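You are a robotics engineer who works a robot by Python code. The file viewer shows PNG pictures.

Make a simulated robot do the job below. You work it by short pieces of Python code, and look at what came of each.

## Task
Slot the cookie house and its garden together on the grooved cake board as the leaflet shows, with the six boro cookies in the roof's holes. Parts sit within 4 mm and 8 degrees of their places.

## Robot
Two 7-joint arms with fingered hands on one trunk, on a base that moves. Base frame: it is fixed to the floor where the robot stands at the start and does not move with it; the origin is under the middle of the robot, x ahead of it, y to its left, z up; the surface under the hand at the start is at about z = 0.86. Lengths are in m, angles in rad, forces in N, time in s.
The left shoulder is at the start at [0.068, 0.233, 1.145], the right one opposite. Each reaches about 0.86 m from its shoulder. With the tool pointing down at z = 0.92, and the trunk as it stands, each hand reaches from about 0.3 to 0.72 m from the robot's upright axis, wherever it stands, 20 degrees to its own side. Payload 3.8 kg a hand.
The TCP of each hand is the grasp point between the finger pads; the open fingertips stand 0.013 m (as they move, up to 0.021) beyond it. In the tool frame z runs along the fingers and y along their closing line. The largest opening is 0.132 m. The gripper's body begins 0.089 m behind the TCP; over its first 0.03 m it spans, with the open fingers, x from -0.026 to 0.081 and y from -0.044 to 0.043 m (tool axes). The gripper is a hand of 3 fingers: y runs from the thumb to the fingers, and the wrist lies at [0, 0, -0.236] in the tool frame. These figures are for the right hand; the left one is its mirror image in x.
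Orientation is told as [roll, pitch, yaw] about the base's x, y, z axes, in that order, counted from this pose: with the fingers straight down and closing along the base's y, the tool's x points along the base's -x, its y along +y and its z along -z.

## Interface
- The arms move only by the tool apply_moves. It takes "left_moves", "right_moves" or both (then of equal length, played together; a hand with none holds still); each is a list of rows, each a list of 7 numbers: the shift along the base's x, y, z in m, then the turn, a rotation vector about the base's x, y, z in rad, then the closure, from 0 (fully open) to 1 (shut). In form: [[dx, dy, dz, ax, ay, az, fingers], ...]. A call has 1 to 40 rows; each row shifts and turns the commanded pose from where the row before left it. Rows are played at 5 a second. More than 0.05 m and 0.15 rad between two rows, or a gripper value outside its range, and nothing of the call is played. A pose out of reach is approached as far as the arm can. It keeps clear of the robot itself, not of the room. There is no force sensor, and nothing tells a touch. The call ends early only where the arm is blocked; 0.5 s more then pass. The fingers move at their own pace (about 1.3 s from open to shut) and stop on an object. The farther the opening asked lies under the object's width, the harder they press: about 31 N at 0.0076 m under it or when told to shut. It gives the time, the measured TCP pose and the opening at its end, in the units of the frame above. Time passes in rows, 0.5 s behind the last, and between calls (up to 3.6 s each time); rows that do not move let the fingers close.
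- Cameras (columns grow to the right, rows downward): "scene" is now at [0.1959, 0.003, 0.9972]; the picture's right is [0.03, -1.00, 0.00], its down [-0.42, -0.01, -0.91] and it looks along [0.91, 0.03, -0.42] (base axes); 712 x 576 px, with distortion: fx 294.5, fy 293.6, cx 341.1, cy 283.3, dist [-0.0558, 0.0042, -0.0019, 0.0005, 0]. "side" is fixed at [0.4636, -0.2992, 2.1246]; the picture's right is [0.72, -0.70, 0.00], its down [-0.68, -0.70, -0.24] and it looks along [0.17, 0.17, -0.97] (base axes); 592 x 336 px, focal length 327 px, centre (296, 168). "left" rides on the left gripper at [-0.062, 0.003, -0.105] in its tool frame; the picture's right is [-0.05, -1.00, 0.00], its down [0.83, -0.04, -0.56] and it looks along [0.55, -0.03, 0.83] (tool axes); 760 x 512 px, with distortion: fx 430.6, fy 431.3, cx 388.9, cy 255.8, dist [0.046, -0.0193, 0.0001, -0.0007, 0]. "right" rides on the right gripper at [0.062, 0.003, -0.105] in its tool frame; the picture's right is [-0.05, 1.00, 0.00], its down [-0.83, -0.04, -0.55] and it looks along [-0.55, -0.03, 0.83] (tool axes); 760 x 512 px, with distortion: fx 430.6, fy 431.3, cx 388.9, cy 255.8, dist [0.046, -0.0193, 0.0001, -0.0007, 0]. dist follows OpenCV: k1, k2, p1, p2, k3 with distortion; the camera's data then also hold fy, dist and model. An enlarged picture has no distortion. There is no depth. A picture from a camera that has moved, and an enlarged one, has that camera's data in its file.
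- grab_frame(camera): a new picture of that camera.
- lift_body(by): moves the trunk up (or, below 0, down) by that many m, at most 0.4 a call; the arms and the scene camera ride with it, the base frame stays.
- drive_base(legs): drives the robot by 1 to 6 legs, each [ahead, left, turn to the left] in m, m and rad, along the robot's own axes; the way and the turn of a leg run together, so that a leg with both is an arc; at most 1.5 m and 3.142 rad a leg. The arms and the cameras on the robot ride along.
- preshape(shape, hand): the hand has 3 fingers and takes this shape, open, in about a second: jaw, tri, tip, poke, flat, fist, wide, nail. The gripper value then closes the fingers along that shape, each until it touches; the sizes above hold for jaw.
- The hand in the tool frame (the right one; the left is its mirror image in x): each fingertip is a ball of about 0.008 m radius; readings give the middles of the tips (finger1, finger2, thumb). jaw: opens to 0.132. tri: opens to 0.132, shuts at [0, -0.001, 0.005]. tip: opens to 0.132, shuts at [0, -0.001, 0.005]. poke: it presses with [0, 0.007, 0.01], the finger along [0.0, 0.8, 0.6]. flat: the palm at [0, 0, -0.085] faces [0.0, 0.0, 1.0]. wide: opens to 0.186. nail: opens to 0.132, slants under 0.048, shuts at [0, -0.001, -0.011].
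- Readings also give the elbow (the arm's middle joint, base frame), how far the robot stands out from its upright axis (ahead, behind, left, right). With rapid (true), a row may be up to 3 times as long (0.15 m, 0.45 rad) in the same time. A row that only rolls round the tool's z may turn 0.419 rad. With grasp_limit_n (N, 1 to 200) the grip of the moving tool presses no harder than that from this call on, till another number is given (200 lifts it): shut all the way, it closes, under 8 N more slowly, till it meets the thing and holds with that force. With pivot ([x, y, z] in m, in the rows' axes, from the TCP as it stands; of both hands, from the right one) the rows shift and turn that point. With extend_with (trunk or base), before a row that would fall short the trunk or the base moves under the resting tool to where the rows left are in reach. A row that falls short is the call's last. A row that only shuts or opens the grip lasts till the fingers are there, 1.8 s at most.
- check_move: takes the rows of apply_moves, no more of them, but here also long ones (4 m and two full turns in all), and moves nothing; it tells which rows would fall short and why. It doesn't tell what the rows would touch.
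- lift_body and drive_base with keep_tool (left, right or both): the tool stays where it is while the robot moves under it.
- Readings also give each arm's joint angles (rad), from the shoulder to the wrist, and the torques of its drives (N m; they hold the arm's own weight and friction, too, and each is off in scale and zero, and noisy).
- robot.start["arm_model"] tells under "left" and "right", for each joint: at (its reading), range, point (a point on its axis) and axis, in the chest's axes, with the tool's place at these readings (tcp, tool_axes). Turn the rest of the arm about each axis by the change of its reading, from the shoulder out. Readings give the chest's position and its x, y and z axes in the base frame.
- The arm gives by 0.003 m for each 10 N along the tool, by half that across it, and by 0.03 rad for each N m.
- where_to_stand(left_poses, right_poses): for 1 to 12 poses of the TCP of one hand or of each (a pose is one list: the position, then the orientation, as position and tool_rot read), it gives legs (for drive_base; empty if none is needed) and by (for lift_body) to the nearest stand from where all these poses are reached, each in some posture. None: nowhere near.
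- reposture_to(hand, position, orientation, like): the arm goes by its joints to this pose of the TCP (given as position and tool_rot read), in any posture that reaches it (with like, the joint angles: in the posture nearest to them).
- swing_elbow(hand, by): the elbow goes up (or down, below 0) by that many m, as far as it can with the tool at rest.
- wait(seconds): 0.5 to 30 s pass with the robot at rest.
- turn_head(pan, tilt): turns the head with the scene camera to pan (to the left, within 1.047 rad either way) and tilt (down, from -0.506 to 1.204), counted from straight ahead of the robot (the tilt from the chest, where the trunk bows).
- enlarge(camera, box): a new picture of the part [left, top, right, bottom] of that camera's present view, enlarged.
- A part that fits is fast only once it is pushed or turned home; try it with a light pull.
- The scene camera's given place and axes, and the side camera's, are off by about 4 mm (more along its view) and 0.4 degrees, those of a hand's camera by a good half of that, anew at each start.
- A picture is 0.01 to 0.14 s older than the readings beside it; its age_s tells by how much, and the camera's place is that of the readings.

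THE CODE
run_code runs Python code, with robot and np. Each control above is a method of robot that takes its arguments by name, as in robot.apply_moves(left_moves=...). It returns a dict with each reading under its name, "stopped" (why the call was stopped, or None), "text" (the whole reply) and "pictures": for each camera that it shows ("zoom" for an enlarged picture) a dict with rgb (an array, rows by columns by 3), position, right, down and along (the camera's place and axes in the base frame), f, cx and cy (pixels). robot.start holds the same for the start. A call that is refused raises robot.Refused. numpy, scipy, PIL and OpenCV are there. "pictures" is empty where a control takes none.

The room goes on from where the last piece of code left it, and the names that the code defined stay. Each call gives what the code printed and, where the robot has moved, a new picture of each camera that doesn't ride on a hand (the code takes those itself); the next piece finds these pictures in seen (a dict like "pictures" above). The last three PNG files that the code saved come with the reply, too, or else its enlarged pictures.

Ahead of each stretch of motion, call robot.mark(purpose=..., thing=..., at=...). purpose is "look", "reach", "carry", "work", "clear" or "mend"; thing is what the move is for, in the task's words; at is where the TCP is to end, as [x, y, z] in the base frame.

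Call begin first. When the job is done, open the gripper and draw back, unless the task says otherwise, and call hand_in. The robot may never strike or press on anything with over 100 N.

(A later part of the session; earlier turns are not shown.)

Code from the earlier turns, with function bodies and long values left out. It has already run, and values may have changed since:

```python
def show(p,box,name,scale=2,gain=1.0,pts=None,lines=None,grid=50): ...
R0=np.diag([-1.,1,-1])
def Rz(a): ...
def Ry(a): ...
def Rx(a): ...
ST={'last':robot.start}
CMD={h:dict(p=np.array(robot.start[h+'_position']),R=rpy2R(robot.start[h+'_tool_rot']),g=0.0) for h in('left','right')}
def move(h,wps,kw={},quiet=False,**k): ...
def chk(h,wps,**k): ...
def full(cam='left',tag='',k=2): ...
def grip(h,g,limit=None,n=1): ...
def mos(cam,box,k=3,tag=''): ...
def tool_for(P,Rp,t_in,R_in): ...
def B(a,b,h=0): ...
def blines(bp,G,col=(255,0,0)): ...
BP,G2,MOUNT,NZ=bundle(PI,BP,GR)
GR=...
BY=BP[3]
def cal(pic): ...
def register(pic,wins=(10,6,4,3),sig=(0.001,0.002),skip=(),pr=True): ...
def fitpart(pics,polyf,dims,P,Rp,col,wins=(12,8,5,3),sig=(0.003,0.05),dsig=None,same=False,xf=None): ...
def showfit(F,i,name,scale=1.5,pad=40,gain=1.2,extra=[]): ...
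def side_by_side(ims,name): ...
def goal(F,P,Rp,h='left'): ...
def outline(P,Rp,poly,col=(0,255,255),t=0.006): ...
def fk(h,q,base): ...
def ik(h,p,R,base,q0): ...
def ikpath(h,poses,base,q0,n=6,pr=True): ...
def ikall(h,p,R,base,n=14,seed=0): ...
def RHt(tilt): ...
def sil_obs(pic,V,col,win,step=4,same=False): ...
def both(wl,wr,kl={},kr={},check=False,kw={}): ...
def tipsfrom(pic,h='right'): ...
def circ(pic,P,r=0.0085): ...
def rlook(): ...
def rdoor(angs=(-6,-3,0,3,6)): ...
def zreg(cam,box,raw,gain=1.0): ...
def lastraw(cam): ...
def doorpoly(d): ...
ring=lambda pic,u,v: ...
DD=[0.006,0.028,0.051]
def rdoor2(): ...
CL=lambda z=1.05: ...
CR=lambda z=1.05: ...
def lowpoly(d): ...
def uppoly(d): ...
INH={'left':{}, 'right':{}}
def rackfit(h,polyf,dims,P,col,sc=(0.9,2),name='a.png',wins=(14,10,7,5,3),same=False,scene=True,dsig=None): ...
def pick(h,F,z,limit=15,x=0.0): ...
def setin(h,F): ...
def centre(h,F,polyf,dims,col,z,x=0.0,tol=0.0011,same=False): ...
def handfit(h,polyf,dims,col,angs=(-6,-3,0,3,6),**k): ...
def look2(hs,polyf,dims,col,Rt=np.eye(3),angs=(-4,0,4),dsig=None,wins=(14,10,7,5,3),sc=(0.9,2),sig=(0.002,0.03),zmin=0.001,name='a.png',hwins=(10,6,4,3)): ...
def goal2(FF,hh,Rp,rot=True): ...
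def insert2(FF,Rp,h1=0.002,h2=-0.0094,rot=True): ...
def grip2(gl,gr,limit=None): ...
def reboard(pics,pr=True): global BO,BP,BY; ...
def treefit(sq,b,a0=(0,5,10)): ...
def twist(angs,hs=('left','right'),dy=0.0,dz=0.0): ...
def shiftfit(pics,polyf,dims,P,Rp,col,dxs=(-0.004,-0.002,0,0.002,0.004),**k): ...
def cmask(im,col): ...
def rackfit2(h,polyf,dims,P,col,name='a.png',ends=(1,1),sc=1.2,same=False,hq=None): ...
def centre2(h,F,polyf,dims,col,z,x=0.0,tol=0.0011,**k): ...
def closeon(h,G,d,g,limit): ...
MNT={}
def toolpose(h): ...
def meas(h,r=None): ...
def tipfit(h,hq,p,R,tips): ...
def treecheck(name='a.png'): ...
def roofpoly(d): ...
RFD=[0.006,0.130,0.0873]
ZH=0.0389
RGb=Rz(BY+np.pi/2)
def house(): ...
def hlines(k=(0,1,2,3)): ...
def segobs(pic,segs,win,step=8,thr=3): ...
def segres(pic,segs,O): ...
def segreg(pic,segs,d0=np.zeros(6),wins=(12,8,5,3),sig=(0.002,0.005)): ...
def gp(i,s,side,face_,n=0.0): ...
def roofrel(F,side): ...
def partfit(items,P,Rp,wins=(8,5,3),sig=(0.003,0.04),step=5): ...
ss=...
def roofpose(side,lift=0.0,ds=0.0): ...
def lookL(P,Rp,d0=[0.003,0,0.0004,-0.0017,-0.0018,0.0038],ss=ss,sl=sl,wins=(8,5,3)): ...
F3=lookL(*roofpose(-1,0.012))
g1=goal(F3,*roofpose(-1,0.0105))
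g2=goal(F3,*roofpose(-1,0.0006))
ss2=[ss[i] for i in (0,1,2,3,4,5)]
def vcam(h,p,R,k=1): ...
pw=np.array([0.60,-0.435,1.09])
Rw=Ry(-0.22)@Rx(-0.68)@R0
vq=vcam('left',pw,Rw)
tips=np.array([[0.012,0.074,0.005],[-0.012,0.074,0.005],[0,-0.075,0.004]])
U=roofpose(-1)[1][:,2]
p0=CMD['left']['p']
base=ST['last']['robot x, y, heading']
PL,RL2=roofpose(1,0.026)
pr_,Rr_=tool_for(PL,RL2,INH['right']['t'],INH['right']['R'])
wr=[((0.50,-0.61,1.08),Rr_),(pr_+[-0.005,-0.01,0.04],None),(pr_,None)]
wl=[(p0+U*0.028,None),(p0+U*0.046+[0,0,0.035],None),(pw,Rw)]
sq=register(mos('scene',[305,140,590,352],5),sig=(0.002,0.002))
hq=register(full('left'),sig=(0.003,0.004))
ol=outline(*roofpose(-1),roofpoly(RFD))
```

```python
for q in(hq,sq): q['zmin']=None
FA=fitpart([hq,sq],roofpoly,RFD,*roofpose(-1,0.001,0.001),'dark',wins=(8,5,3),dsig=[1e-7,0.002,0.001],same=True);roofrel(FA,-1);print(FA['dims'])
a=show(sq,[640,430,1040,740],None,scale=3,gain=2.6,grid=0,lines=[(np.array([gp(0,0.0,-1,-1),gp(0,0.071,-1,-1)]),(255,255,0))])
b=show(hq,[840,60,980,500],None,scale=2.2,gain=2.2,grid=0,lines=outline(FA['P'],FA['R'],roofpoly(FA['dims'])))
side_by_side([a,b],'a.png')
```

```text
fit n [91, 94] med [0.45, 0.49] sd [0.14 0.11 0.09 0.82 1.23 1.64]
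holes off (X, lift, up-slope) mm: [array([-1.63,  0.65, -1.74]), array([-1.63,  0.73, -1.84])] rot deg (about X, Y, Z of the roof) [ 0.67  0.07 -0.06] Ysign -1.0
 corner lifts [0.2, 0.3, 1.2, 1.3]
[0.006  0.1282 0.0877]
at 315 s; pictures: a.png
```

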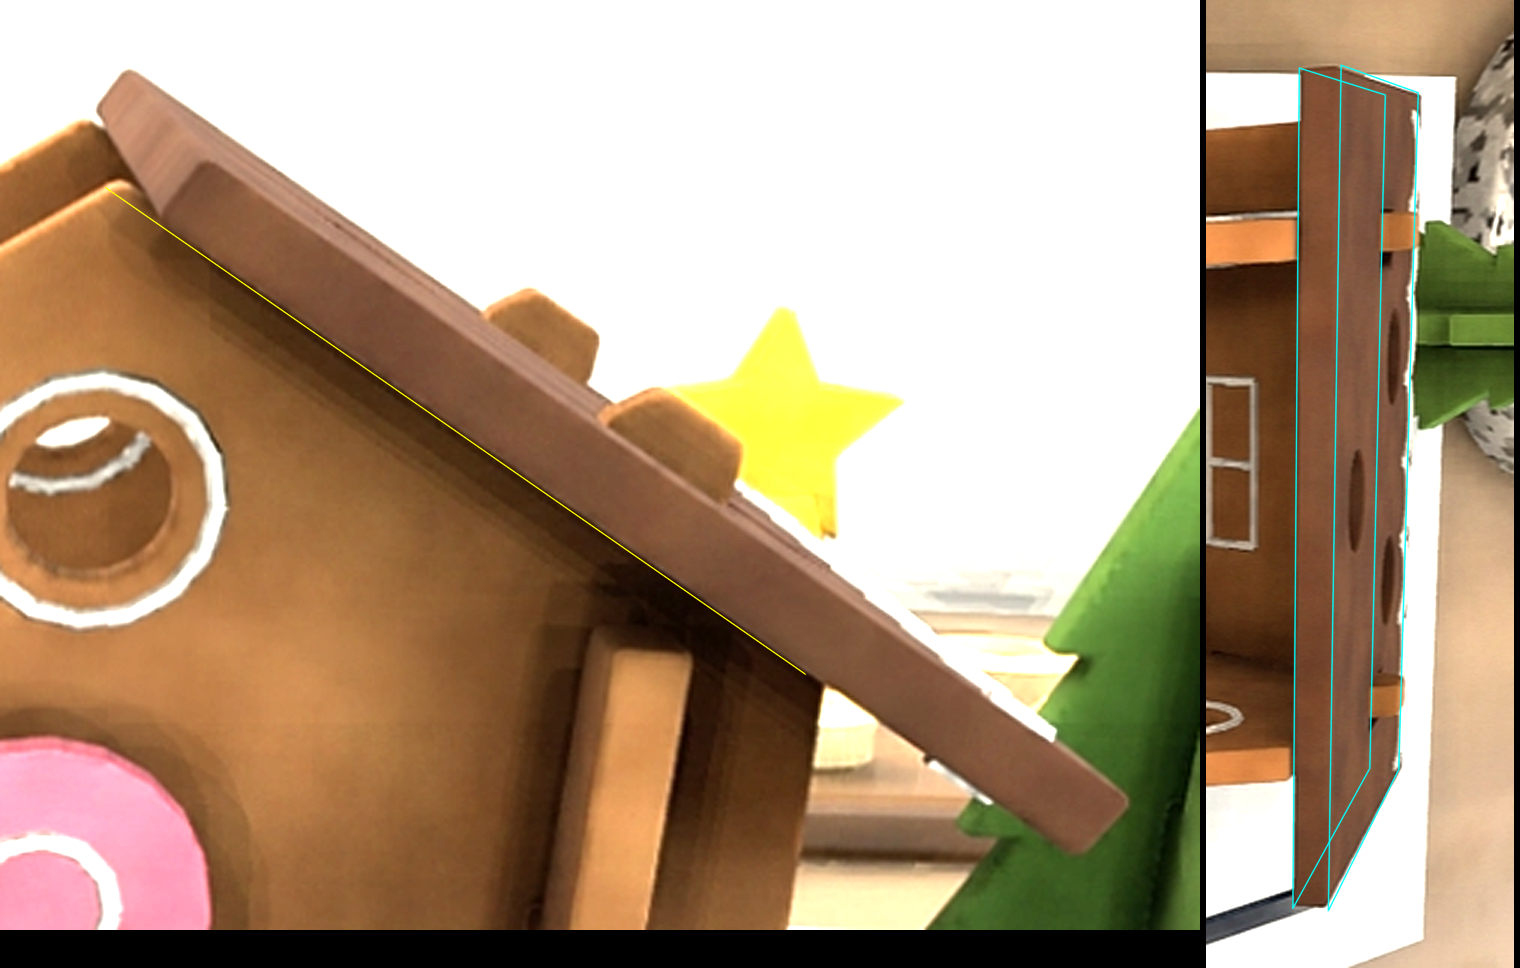

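```python
RFD=[0.006,0.128,0.0875]
INH['right']['t']=INH['right']['t']-INH['right']['R'][:,0]*0.0007
PL,RL2=roofpose(1,0.026);pr_,Rr_=tool_for(PL,RL2,INH['right']['t'],INH['right']['R']);print(pr_)
wr=[((0.50,-0.60,1.085),Rr_),(pr_+[-0.005,0.0,0.045],None),(pr_,None)]
robot.mark(purpose='carry',thing='second roof piece',at=pr_.tolist())
r=move('right',wr,v=0.025,blend=0.02)
p,R=meas('right');Pn,Rn=p+R@INH['right']['t'],R@INH['right']['R']
hq=register(full('left'),sig=(0.003,0.004));rq=cal(full('right'))
ol=outline(Pn,Rn,roofpoly(RFD))
show(hq,[300,0,1200,800],'a.png',scale=1.2,gain=1.3,lines=ol+blines(BP,GR),grid=100)
show(rq,[0,0,1488,1005],'b.png',scale=0.9,gain=1.3,lines=ol+blines(BP,GR)+hlines((0,1)),grid=100)
```

```text
[ 0.5306 -0.535   0.9846]
t 318.2 stopped None base [-0.049, -0.5588, -0.003]
right [ 0.5316 -0.5361  0.986 ] [-1.512, 0.572, 1.611] w 0.0014 err mm [ 1.  -1.1  1.4] rot [-0.004  0.001 -0.01 ] elbow [0.3421, -0.7849, 1.1603] q [1.993, 0.464, -1.869, 1.909, 0.106, -1.784, -1.543]
reg left [ 1.9 -1.3  0.9 -1.5 -1.2 -0.9] 139 0.05
at 318 s; pictures: scene, side, a.png, b.png
```

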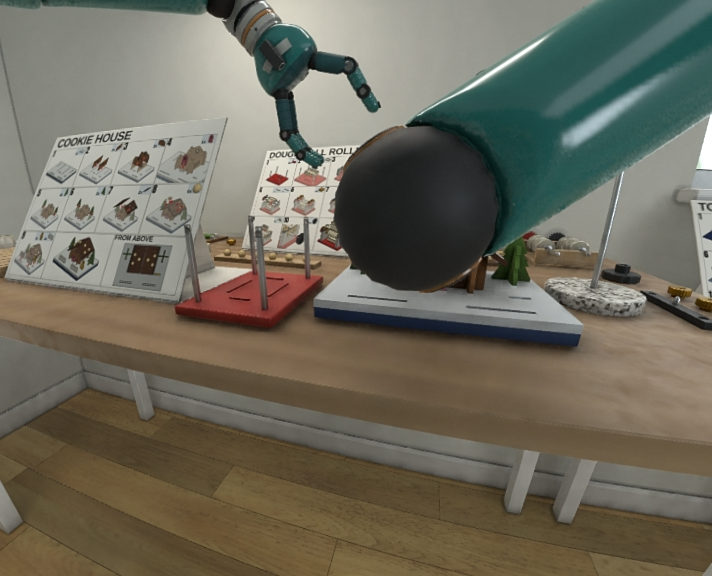

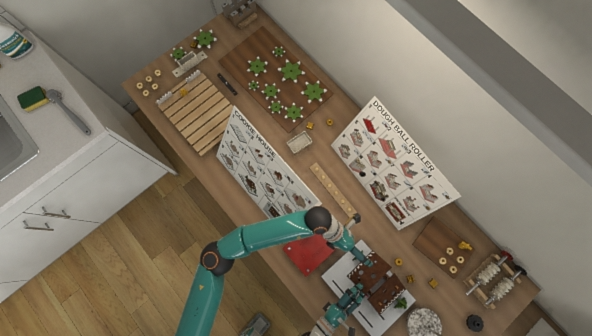

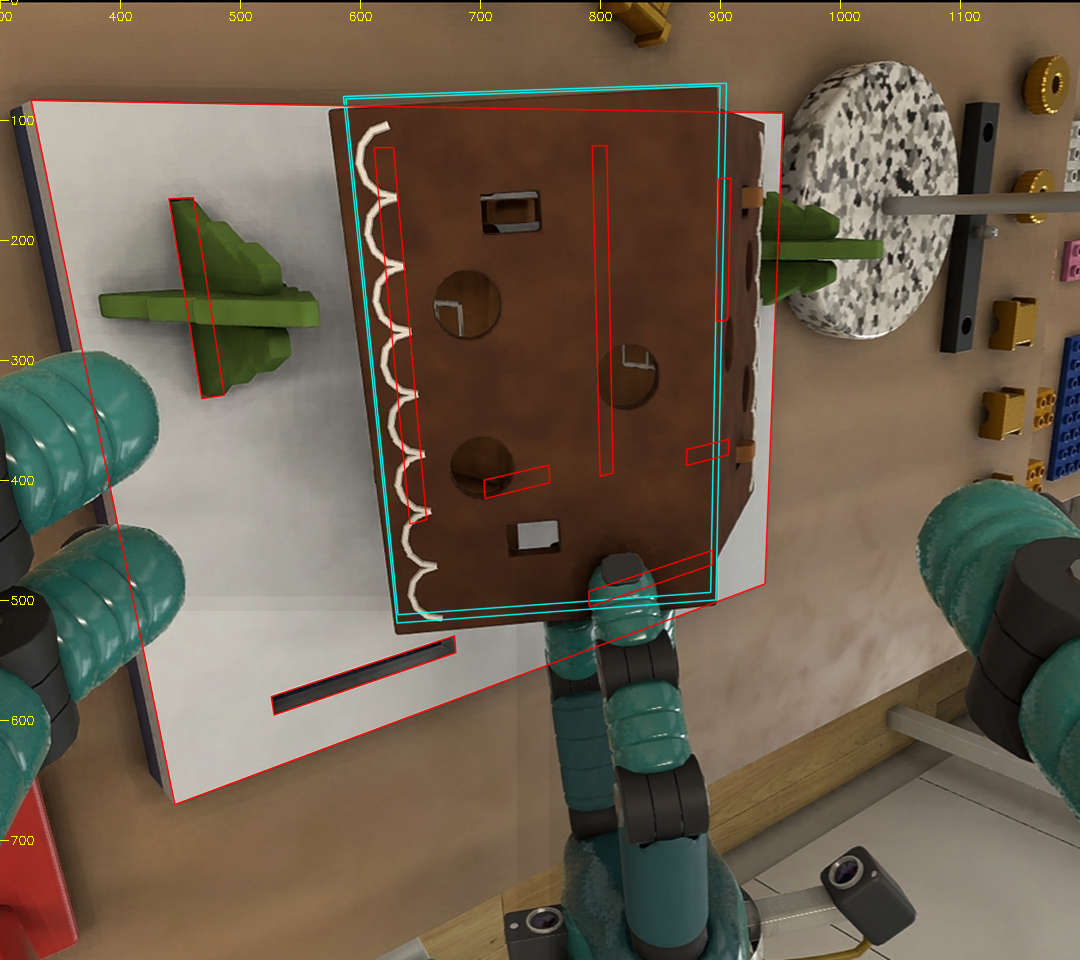

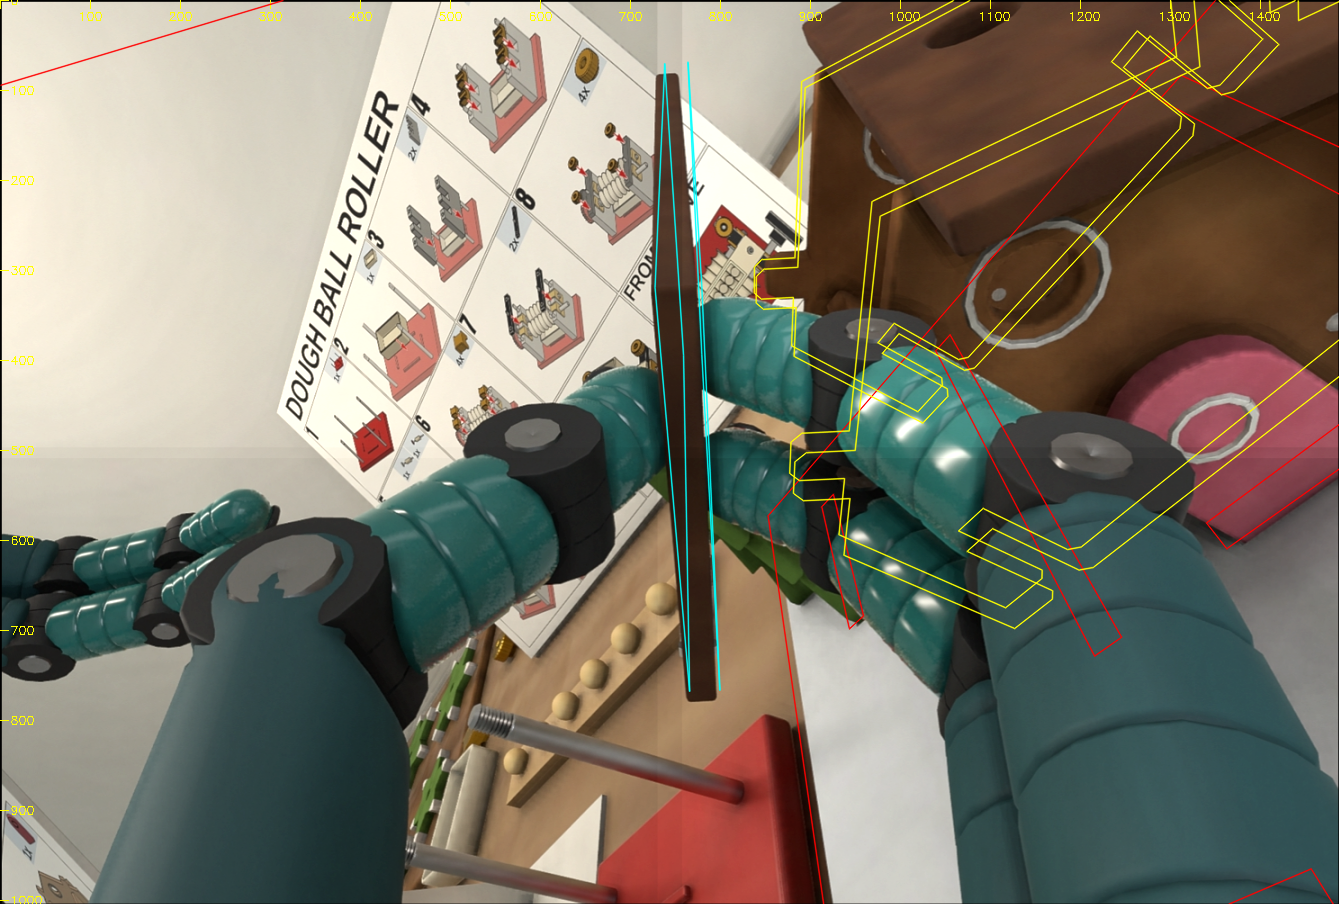

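```python
A_=lambda x,y,z:FA['P']+FA['R']@np.array([x,y,z])
hA=FA['dims'][2];lA=FA['dims'][1]/2
SEGR=[(gp(1,0.006,1,1),gp(1,0.041,1,1)),(gp(1,0.0465,1,1,0.0109),gp(1,0.0535,1,1,0.0109)),(A_(-0.05,0.0028,hA-.0002),A_(0.0,0.0028,hA-.0002)),(A_(0.04,0.0028,hA-.0002),A_(0.063,0.0028,hA-.0002)),
 (A_(lA-.0002,-0.0028,hA-.001),A_(lA-.0002,-0.0028,hA-.012)),(A_(-lA+.0002,0.0028,hA-.003),A_(-lA+.0002,0.0028,hA-.04)),(B(-0.05,0.14,0),B(0.02,0.14,0)),(gp(1,0.0465,1,-1,0.002)+Rz(BY)@[0,-0.002,0.0013],gp(1,0.0465,1,-1,0.008)+Rz(BY)@[0,-0.002,0.0013])]
SEGR=SEGR[:7]
rq2=segreg(rq,SEGR,d0=[-0.002,-0.0005,0,0,0,0],wins=(14,10,6,3),sig=(0.002,0.004))
show(rq2,[700,0,1488,1005],'a.png',scale=1.1,gain=1.6,lines=hlines((0,1))+[(np.array(s),(0,255,0)) for s in SEGR]+outline(FA['P'],FA['R'],roofpoly(FA['dims']))+outline(B(-0.023,0,-0.01),RGb,doorpoly(DD),(255,0,255)),grid=100)
```

```text
segreg [-0.1  0.4  2.9  4.3 -9.9 -1.9] sd [0.8 0.2 1.5 3.1 3.  0.7] [(0, 19, -0.5), (1, 3, -0.2), (2, 16, -0.2), (3, 3, -1.0), (4, 4, -1.5), (5, 10, -0.1), (6, 21, -0.3)]
at 318 s; pictures: a.png
```

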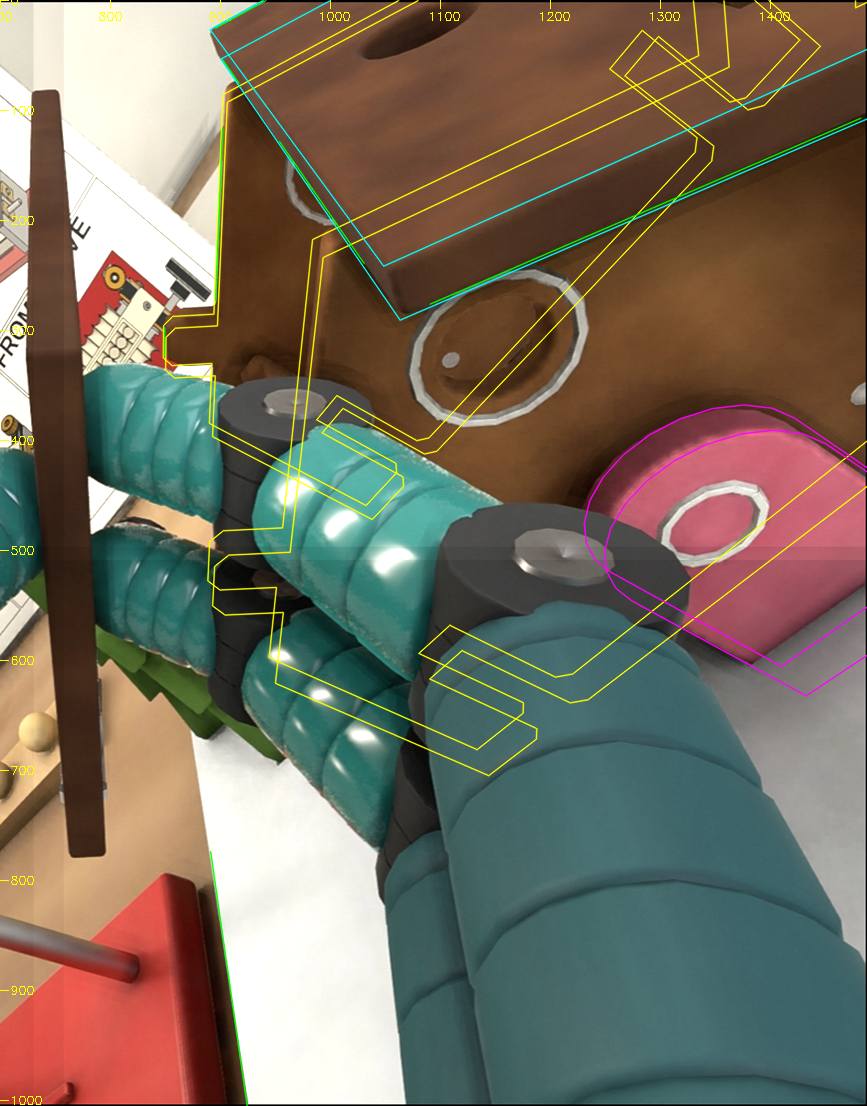

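```python
dp=np.array(doorpoly(DD));print(DD,len(dp))
D_=lambda x,z,f:B(-0.023+f*0.0028,0,-0.01)+RGb@[x,0,z]
dsg=[(D_(*dp[i],1),D_(*dp[i+1],1)) for i in range(len(dp)-1) if dp[i][1]>0.043 and dp[i+1][1]>0.043]
SEGR2=[SEGR[0],SEGR[1],SEGR[2],SEGR[3],SEGR[6],(gp(1,0.0442,1,1,0.002),gp(1,0.0442,1,1,0.008)),(gp(1,0.0557,1,-1,0.002),gp(1,0.0557,1,-1,0.008)),(B(-0.026,-0.012,0),B(-0.026,0.006,0))]+dsg
rq2=segreg(rq,SEGR2,d0=[-0.001,0.001,0,0,0,0],wins=(12,9,6,3),sig=(0.002,0.004))
show(rq2,[700,0,1488,1005],'a.png',scale=1.0,gain=1.6,lines=hlines((0,1))+[(np.array(s),(0,255,0)) for s in SEGR2]+outline(FA['P'],FA['R'],roofpoly(FA['dims'])),grid=100)
for q in(hq,rq2): q['zmin']=None
FB=fitpart([hq],roofpoly,RFD,Pn-RL2[:,0]*0.003-RL2[:,2]*0.001,Rn,'dark',wins=(14,10,7,5,3),same=True);roofrel(FB,1)
FB2=fitpart([hq,rq2],roofpoly,RFD,FB['P'],FB['R'],'dark',wins=(14,10,7,5,3),same=True,dsig=[1e-7,0.001,0.001]);roofrel(FB2,1);print(FB2['dims'])
side_by_side([showfit(FB2,0,None,1.5,gain=1.5),showfit(FB2,1,None,1.0,gain=1.5)],'b.png')
```

```text
[0.006, 0.028, 0.051] 15
segreg [-2.8 -0.4 -0.2 -5.   1.4 -2.2] sd [0.3 0.3 0.2 1.9 1.4 0.4] [(0, 19, -0.2), (1, 2, -0.3), (2, 15, -0.2), (3, 3, -0.7), (4, 22, -0.1), (5, 3, 6.5), (6, 1, 6.7), (9, 1, 0.4), (10, 2, 0.2), (11, 3, 0.1), (12, 3, 0.0), (13, 3, -0.3), (14, 3, -0.0), (15, 3, 0.2)]
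fit n [102] med [0.14] sd [0.04 0.16 0.27 5.08 3.53 2.3 ]
holes off (X, lift, up-slope) mm: [array([-0.02, 30.18,  0.66]), array([-0.05, 32.07, -0.48])] rot deg (about X, Y, Z of the roof) [-0.38  0.81  1.36] Ysign 1.0
 corner lifts [29.3, 32.4, 29.9, 33.0]
fit n [94, 122] med [0.11, 0.11] sd [0.04 0.03 0.04 0.44 0.45 0.55]
holes off (X, lift, up-slope) mm: [array([ 0.08, 30.39,  0.59]), array([ 0.06, 31.17, -0.54])] rot deg (about X, Y, Z of the roof) [-0.22  0.81  0.56] Ysign 1.0
 corner lifts [30.0, 31.3, 30.3, 31.6]
[0.006  0.1278 0.0878]
at 318 s; pictures: a.png, b.png
```

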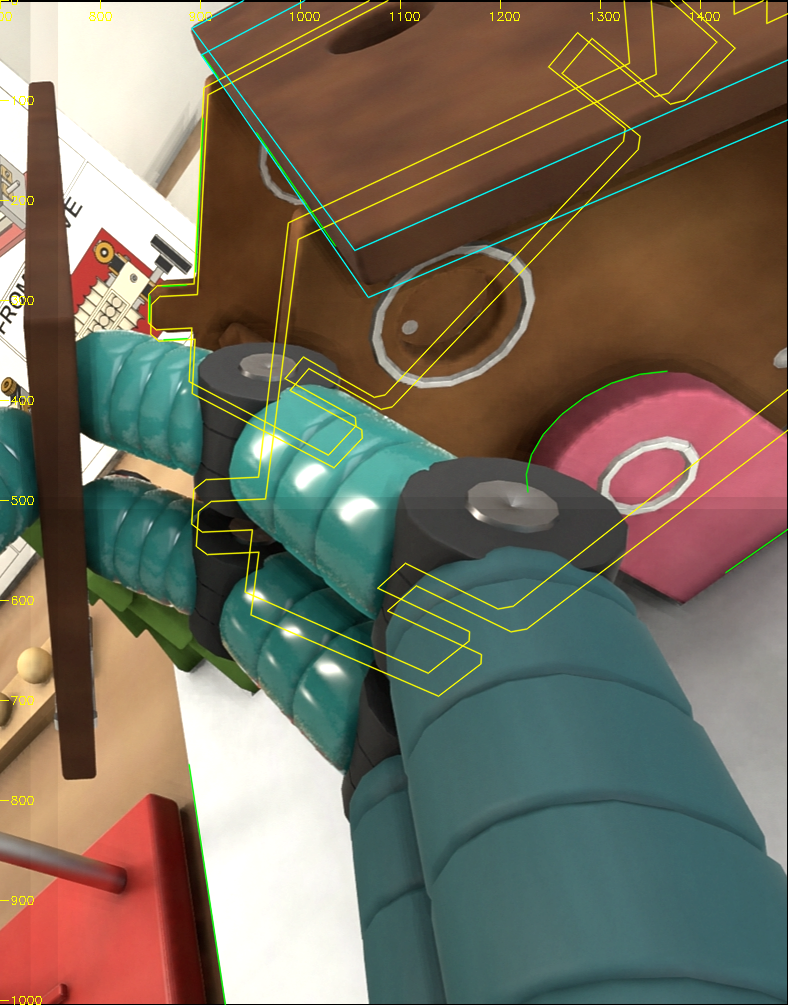

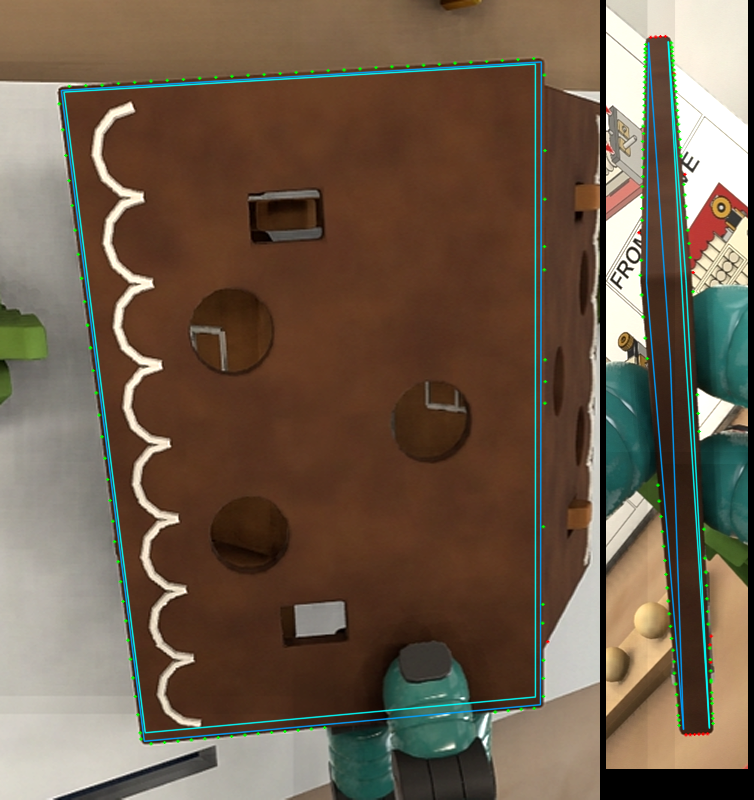

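```python
setin('right',FB2)
g=goal(FB2,*roofpose(1,0.0125),h='right');print(g[0]-CMD['right']['p'])
r=move('right',[g],v=0.006,w=0.02)
hq=register(full('left'),sig=(0.003,0.004));hq['zmin']=None
FB3=fitpart([hq],roofpoly,[0.006,0.1278,0.0878],*roofpose(1,0.0125),'dark',wins=(10,7,5,3),same=True,sig=(0.002,0.008));roofrel(FB3,1)
def tabrect(i,side,n=0.0109):
    return [(np.array([gp(i,s,side,f,n) for s,f in((.046,-1),(.046,1),(.054,1),(.054,-1),(.046,-1))]),(255,255,0))]
def holes(F,y=0.003):
    L=[]
    for x in(-0.04,0.04): L.append((F['P']+np.array([[x+a*.00465,y,ZH+b*.00685] for a,b in((-1,-1),(1,-1),(1,1),(-1,1),(-1,-1))])@F['R'].T,(0,255,255)))
    for x,z in((0,.065),(.02,.0265),(-.02,.0265)): L.append((F['P']+np.array([[x+.00825*np.cos(t),y,z+.00825*np.sin(t)] for t in np.linspace(0,2*np.pi,30)])@F['R'].T,(0,255,255)))
    return L
side_by_side([show(hq,[640,130,880,500],None,2.6,2.0,lines=holes(FB3)+tabrect(0,1)+tabrect(1,1),grid=0),show(hq,[640,130,880,500],None,2.6,2.0,grid=0)],'a.png')
```

```text
[-0.0008 -0.0089 -0.0154]
t 319.5 stopped None base [-0.049, -0.5588, -0.003]
right [ 0.5304 -0.5461  0.97  ] [-1.506, 0.563, 1.597] w 0.0014 err mm [ 0.6 -2.2  0.8] rot [ 0.001  0.006 -0.01 ] elbow [0.3415, -0.7869, 1.1528] q [1.96, 0.463, -1.887, 1.906, 0.087, -1.801, -1.52]
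reg left [ 2.  -1.1  0.8 -1.3 -1.  -0.6] 147 0.07
fit n [108] med [0.09] sd [0.05 0.13 0.21 3.9  2.74 1.96]
holes off (X, lift, up-slope) mm: [array([-0.4 , 12.17,  0.64]), array([-0.4 , 11.82,  0.42])] rot deg (about X, Y, Z of the roof) [ 0.09  0.16 -0.25] Ysign 1.0
 corner lifts [12.3, 11.8, 12.2, 11.6]
at 320 s; pictures: scene, side, a.png
```

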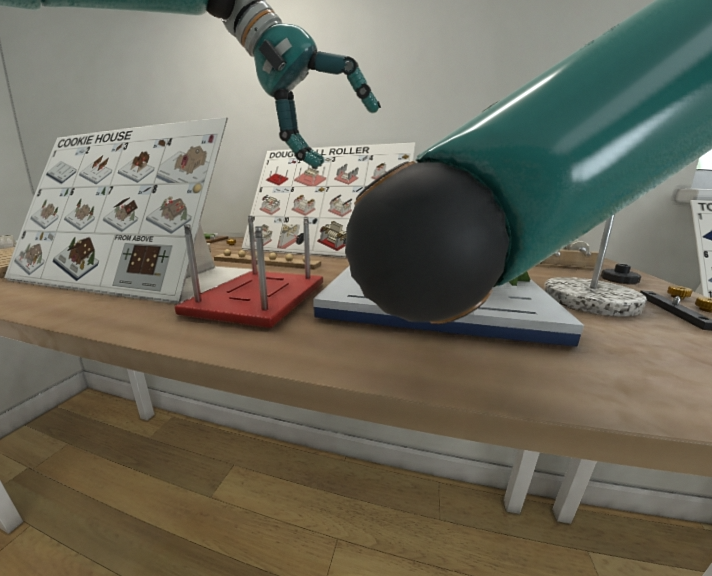

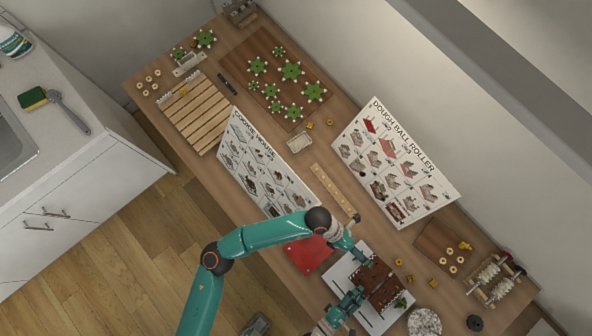

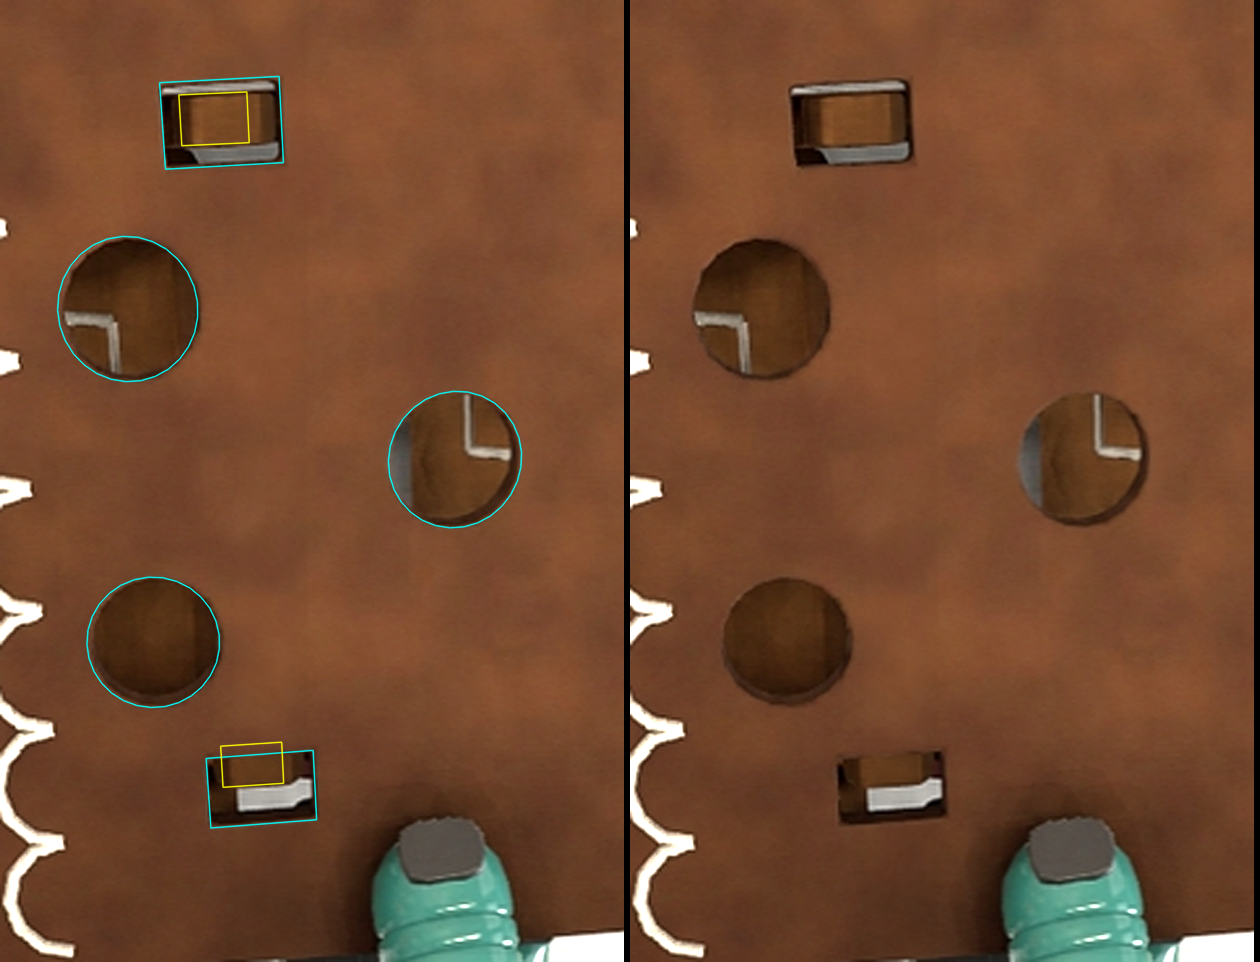

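```python
def goalT(F,P,h):
    return CMD[h]['p']+(P+F['R']@[0,0,ZH]*0-F['P']),None
g1=goal(FB3,roofpose(1,0.0108,-0.0012)[0],FB3['R'],h='right');g2=goal(FB3,roofpose(1,0.0012,-0.0012)[0],FB3['R'],h='right')
r=move('right',[g1,g2],v=0.003,w=0.01,blend=0.0005)
hq=register(full('left'),sig=(0.003,0.004));hq['zmin']=None
FB4=fitpart([hq],roofpoly,[0.006,0.1278,0.0878],*roofpose(1,0.0012,-0.0012),'dark',wins=(10,7,5,3),same=True,sig=(0.002,0.02));roofrel(FB4,1)
rq=cal(full('right'))
side_by_side([show(hq,[580,60,980,560],None,1.8,1.7,grid=0),show(rq,[600,0,1488,1005],None,0.9,1.6,grid=0)],'a.png')
```

```text
t 320.9 stopped None base [-0.049, -0.5588, -0.003]
right [ 0.5304 -0.5525  0.9605] [-1.506, 0.563, 1.597] w 0.0014 err mm [ 0.4 -2.2  0.1] rot [ 0.001  0.006 -0.01 ] elbow [0.3411, -0.7926, 1.1442] q [1.944, 0.469, -1.902, 1.906, 0.068, -1.799, -1.506]
reg left [ 2.  -1.   0.8 -1.3 -1.2 -0.6] 149 0.06
fit n [102] med [0.08] sd [0.05 0.19 0.32 6.73 4.36 2.93]
holes off (X, lift, up-slope) mm: [array([0.37, 1.99, 0.96]), array([0.37, 1.27, 0.75])] rot deg (about X, Y, Z of the roof) [-0.22  0.15 -0.52] Ysign 1.0
 corner lifts [2.1, 0.9, 2.4, 1.2]
at 321 s; pictures: scene, side, a.png
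```

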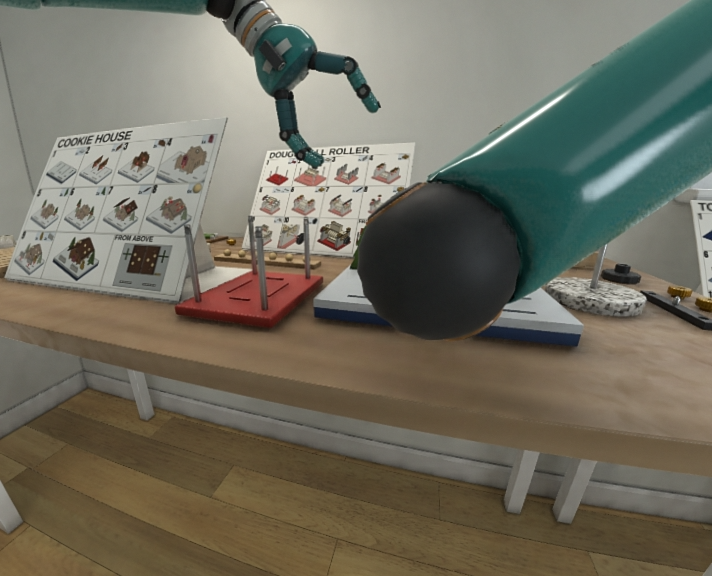

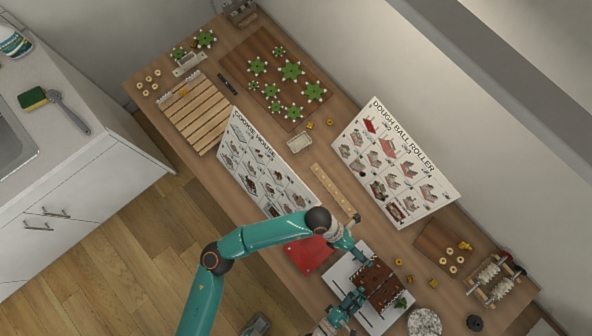

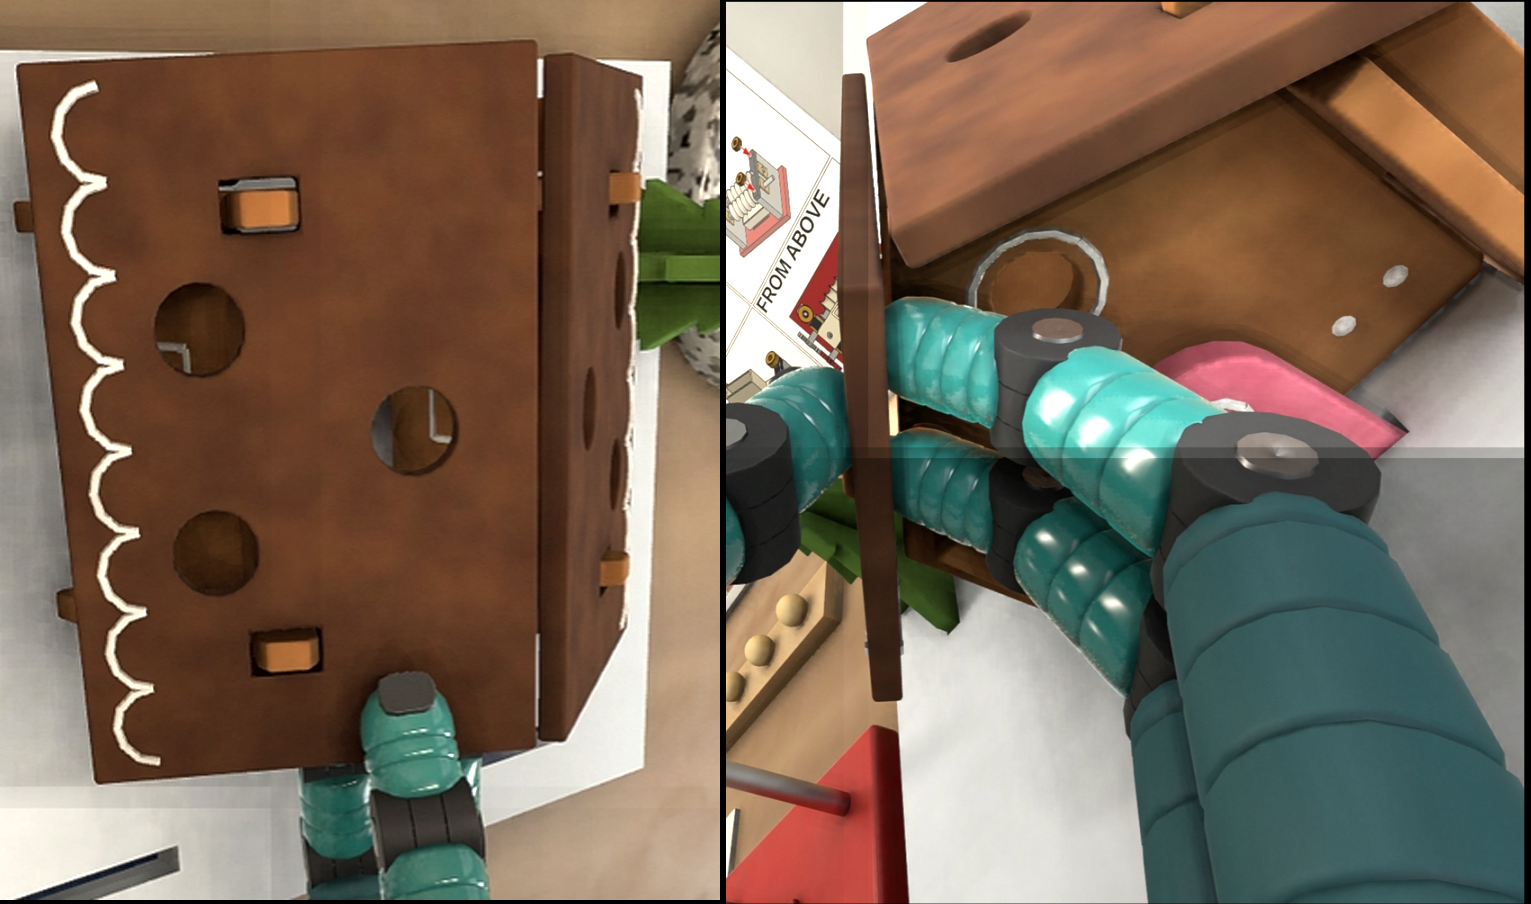

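```python
print(MOUNT.keys(), {k:(v*1000).round(1) for k,v in MOUNT.items()})
sd=mos('side',[215,95,385,285],6);sc=mos('scene',[170,200,330,300],6)
show(sd,[0,0,*sd['rgb'].shape[1::-1]],'a.png',1.0,1.1,grid=100)
show(sc,[0,0,*sc['rgb'].shape[1::-1]],'b.png',1.2,1.2,grid=100)
show(rq,[480,480,800,860],'c.png',3,1.3)
```

```text
dict_keys(['left', 'scene', 'side', 'right']) {'left': array([-1. ,  0.3, -3. , -2. , -0.2, -3.2]), 'scene': array([-4.5,  0.6,  9.4, -0.7, -1.8, -1.1]), 'side': array([-2. , -1.7,  0.6, -0. ,  3.6, -1.6]), 'right': array([ 0., -3.,  2.,  4.,  1.,  0.])}
at 321 s; pictures: a.png, b.png, c.png
```

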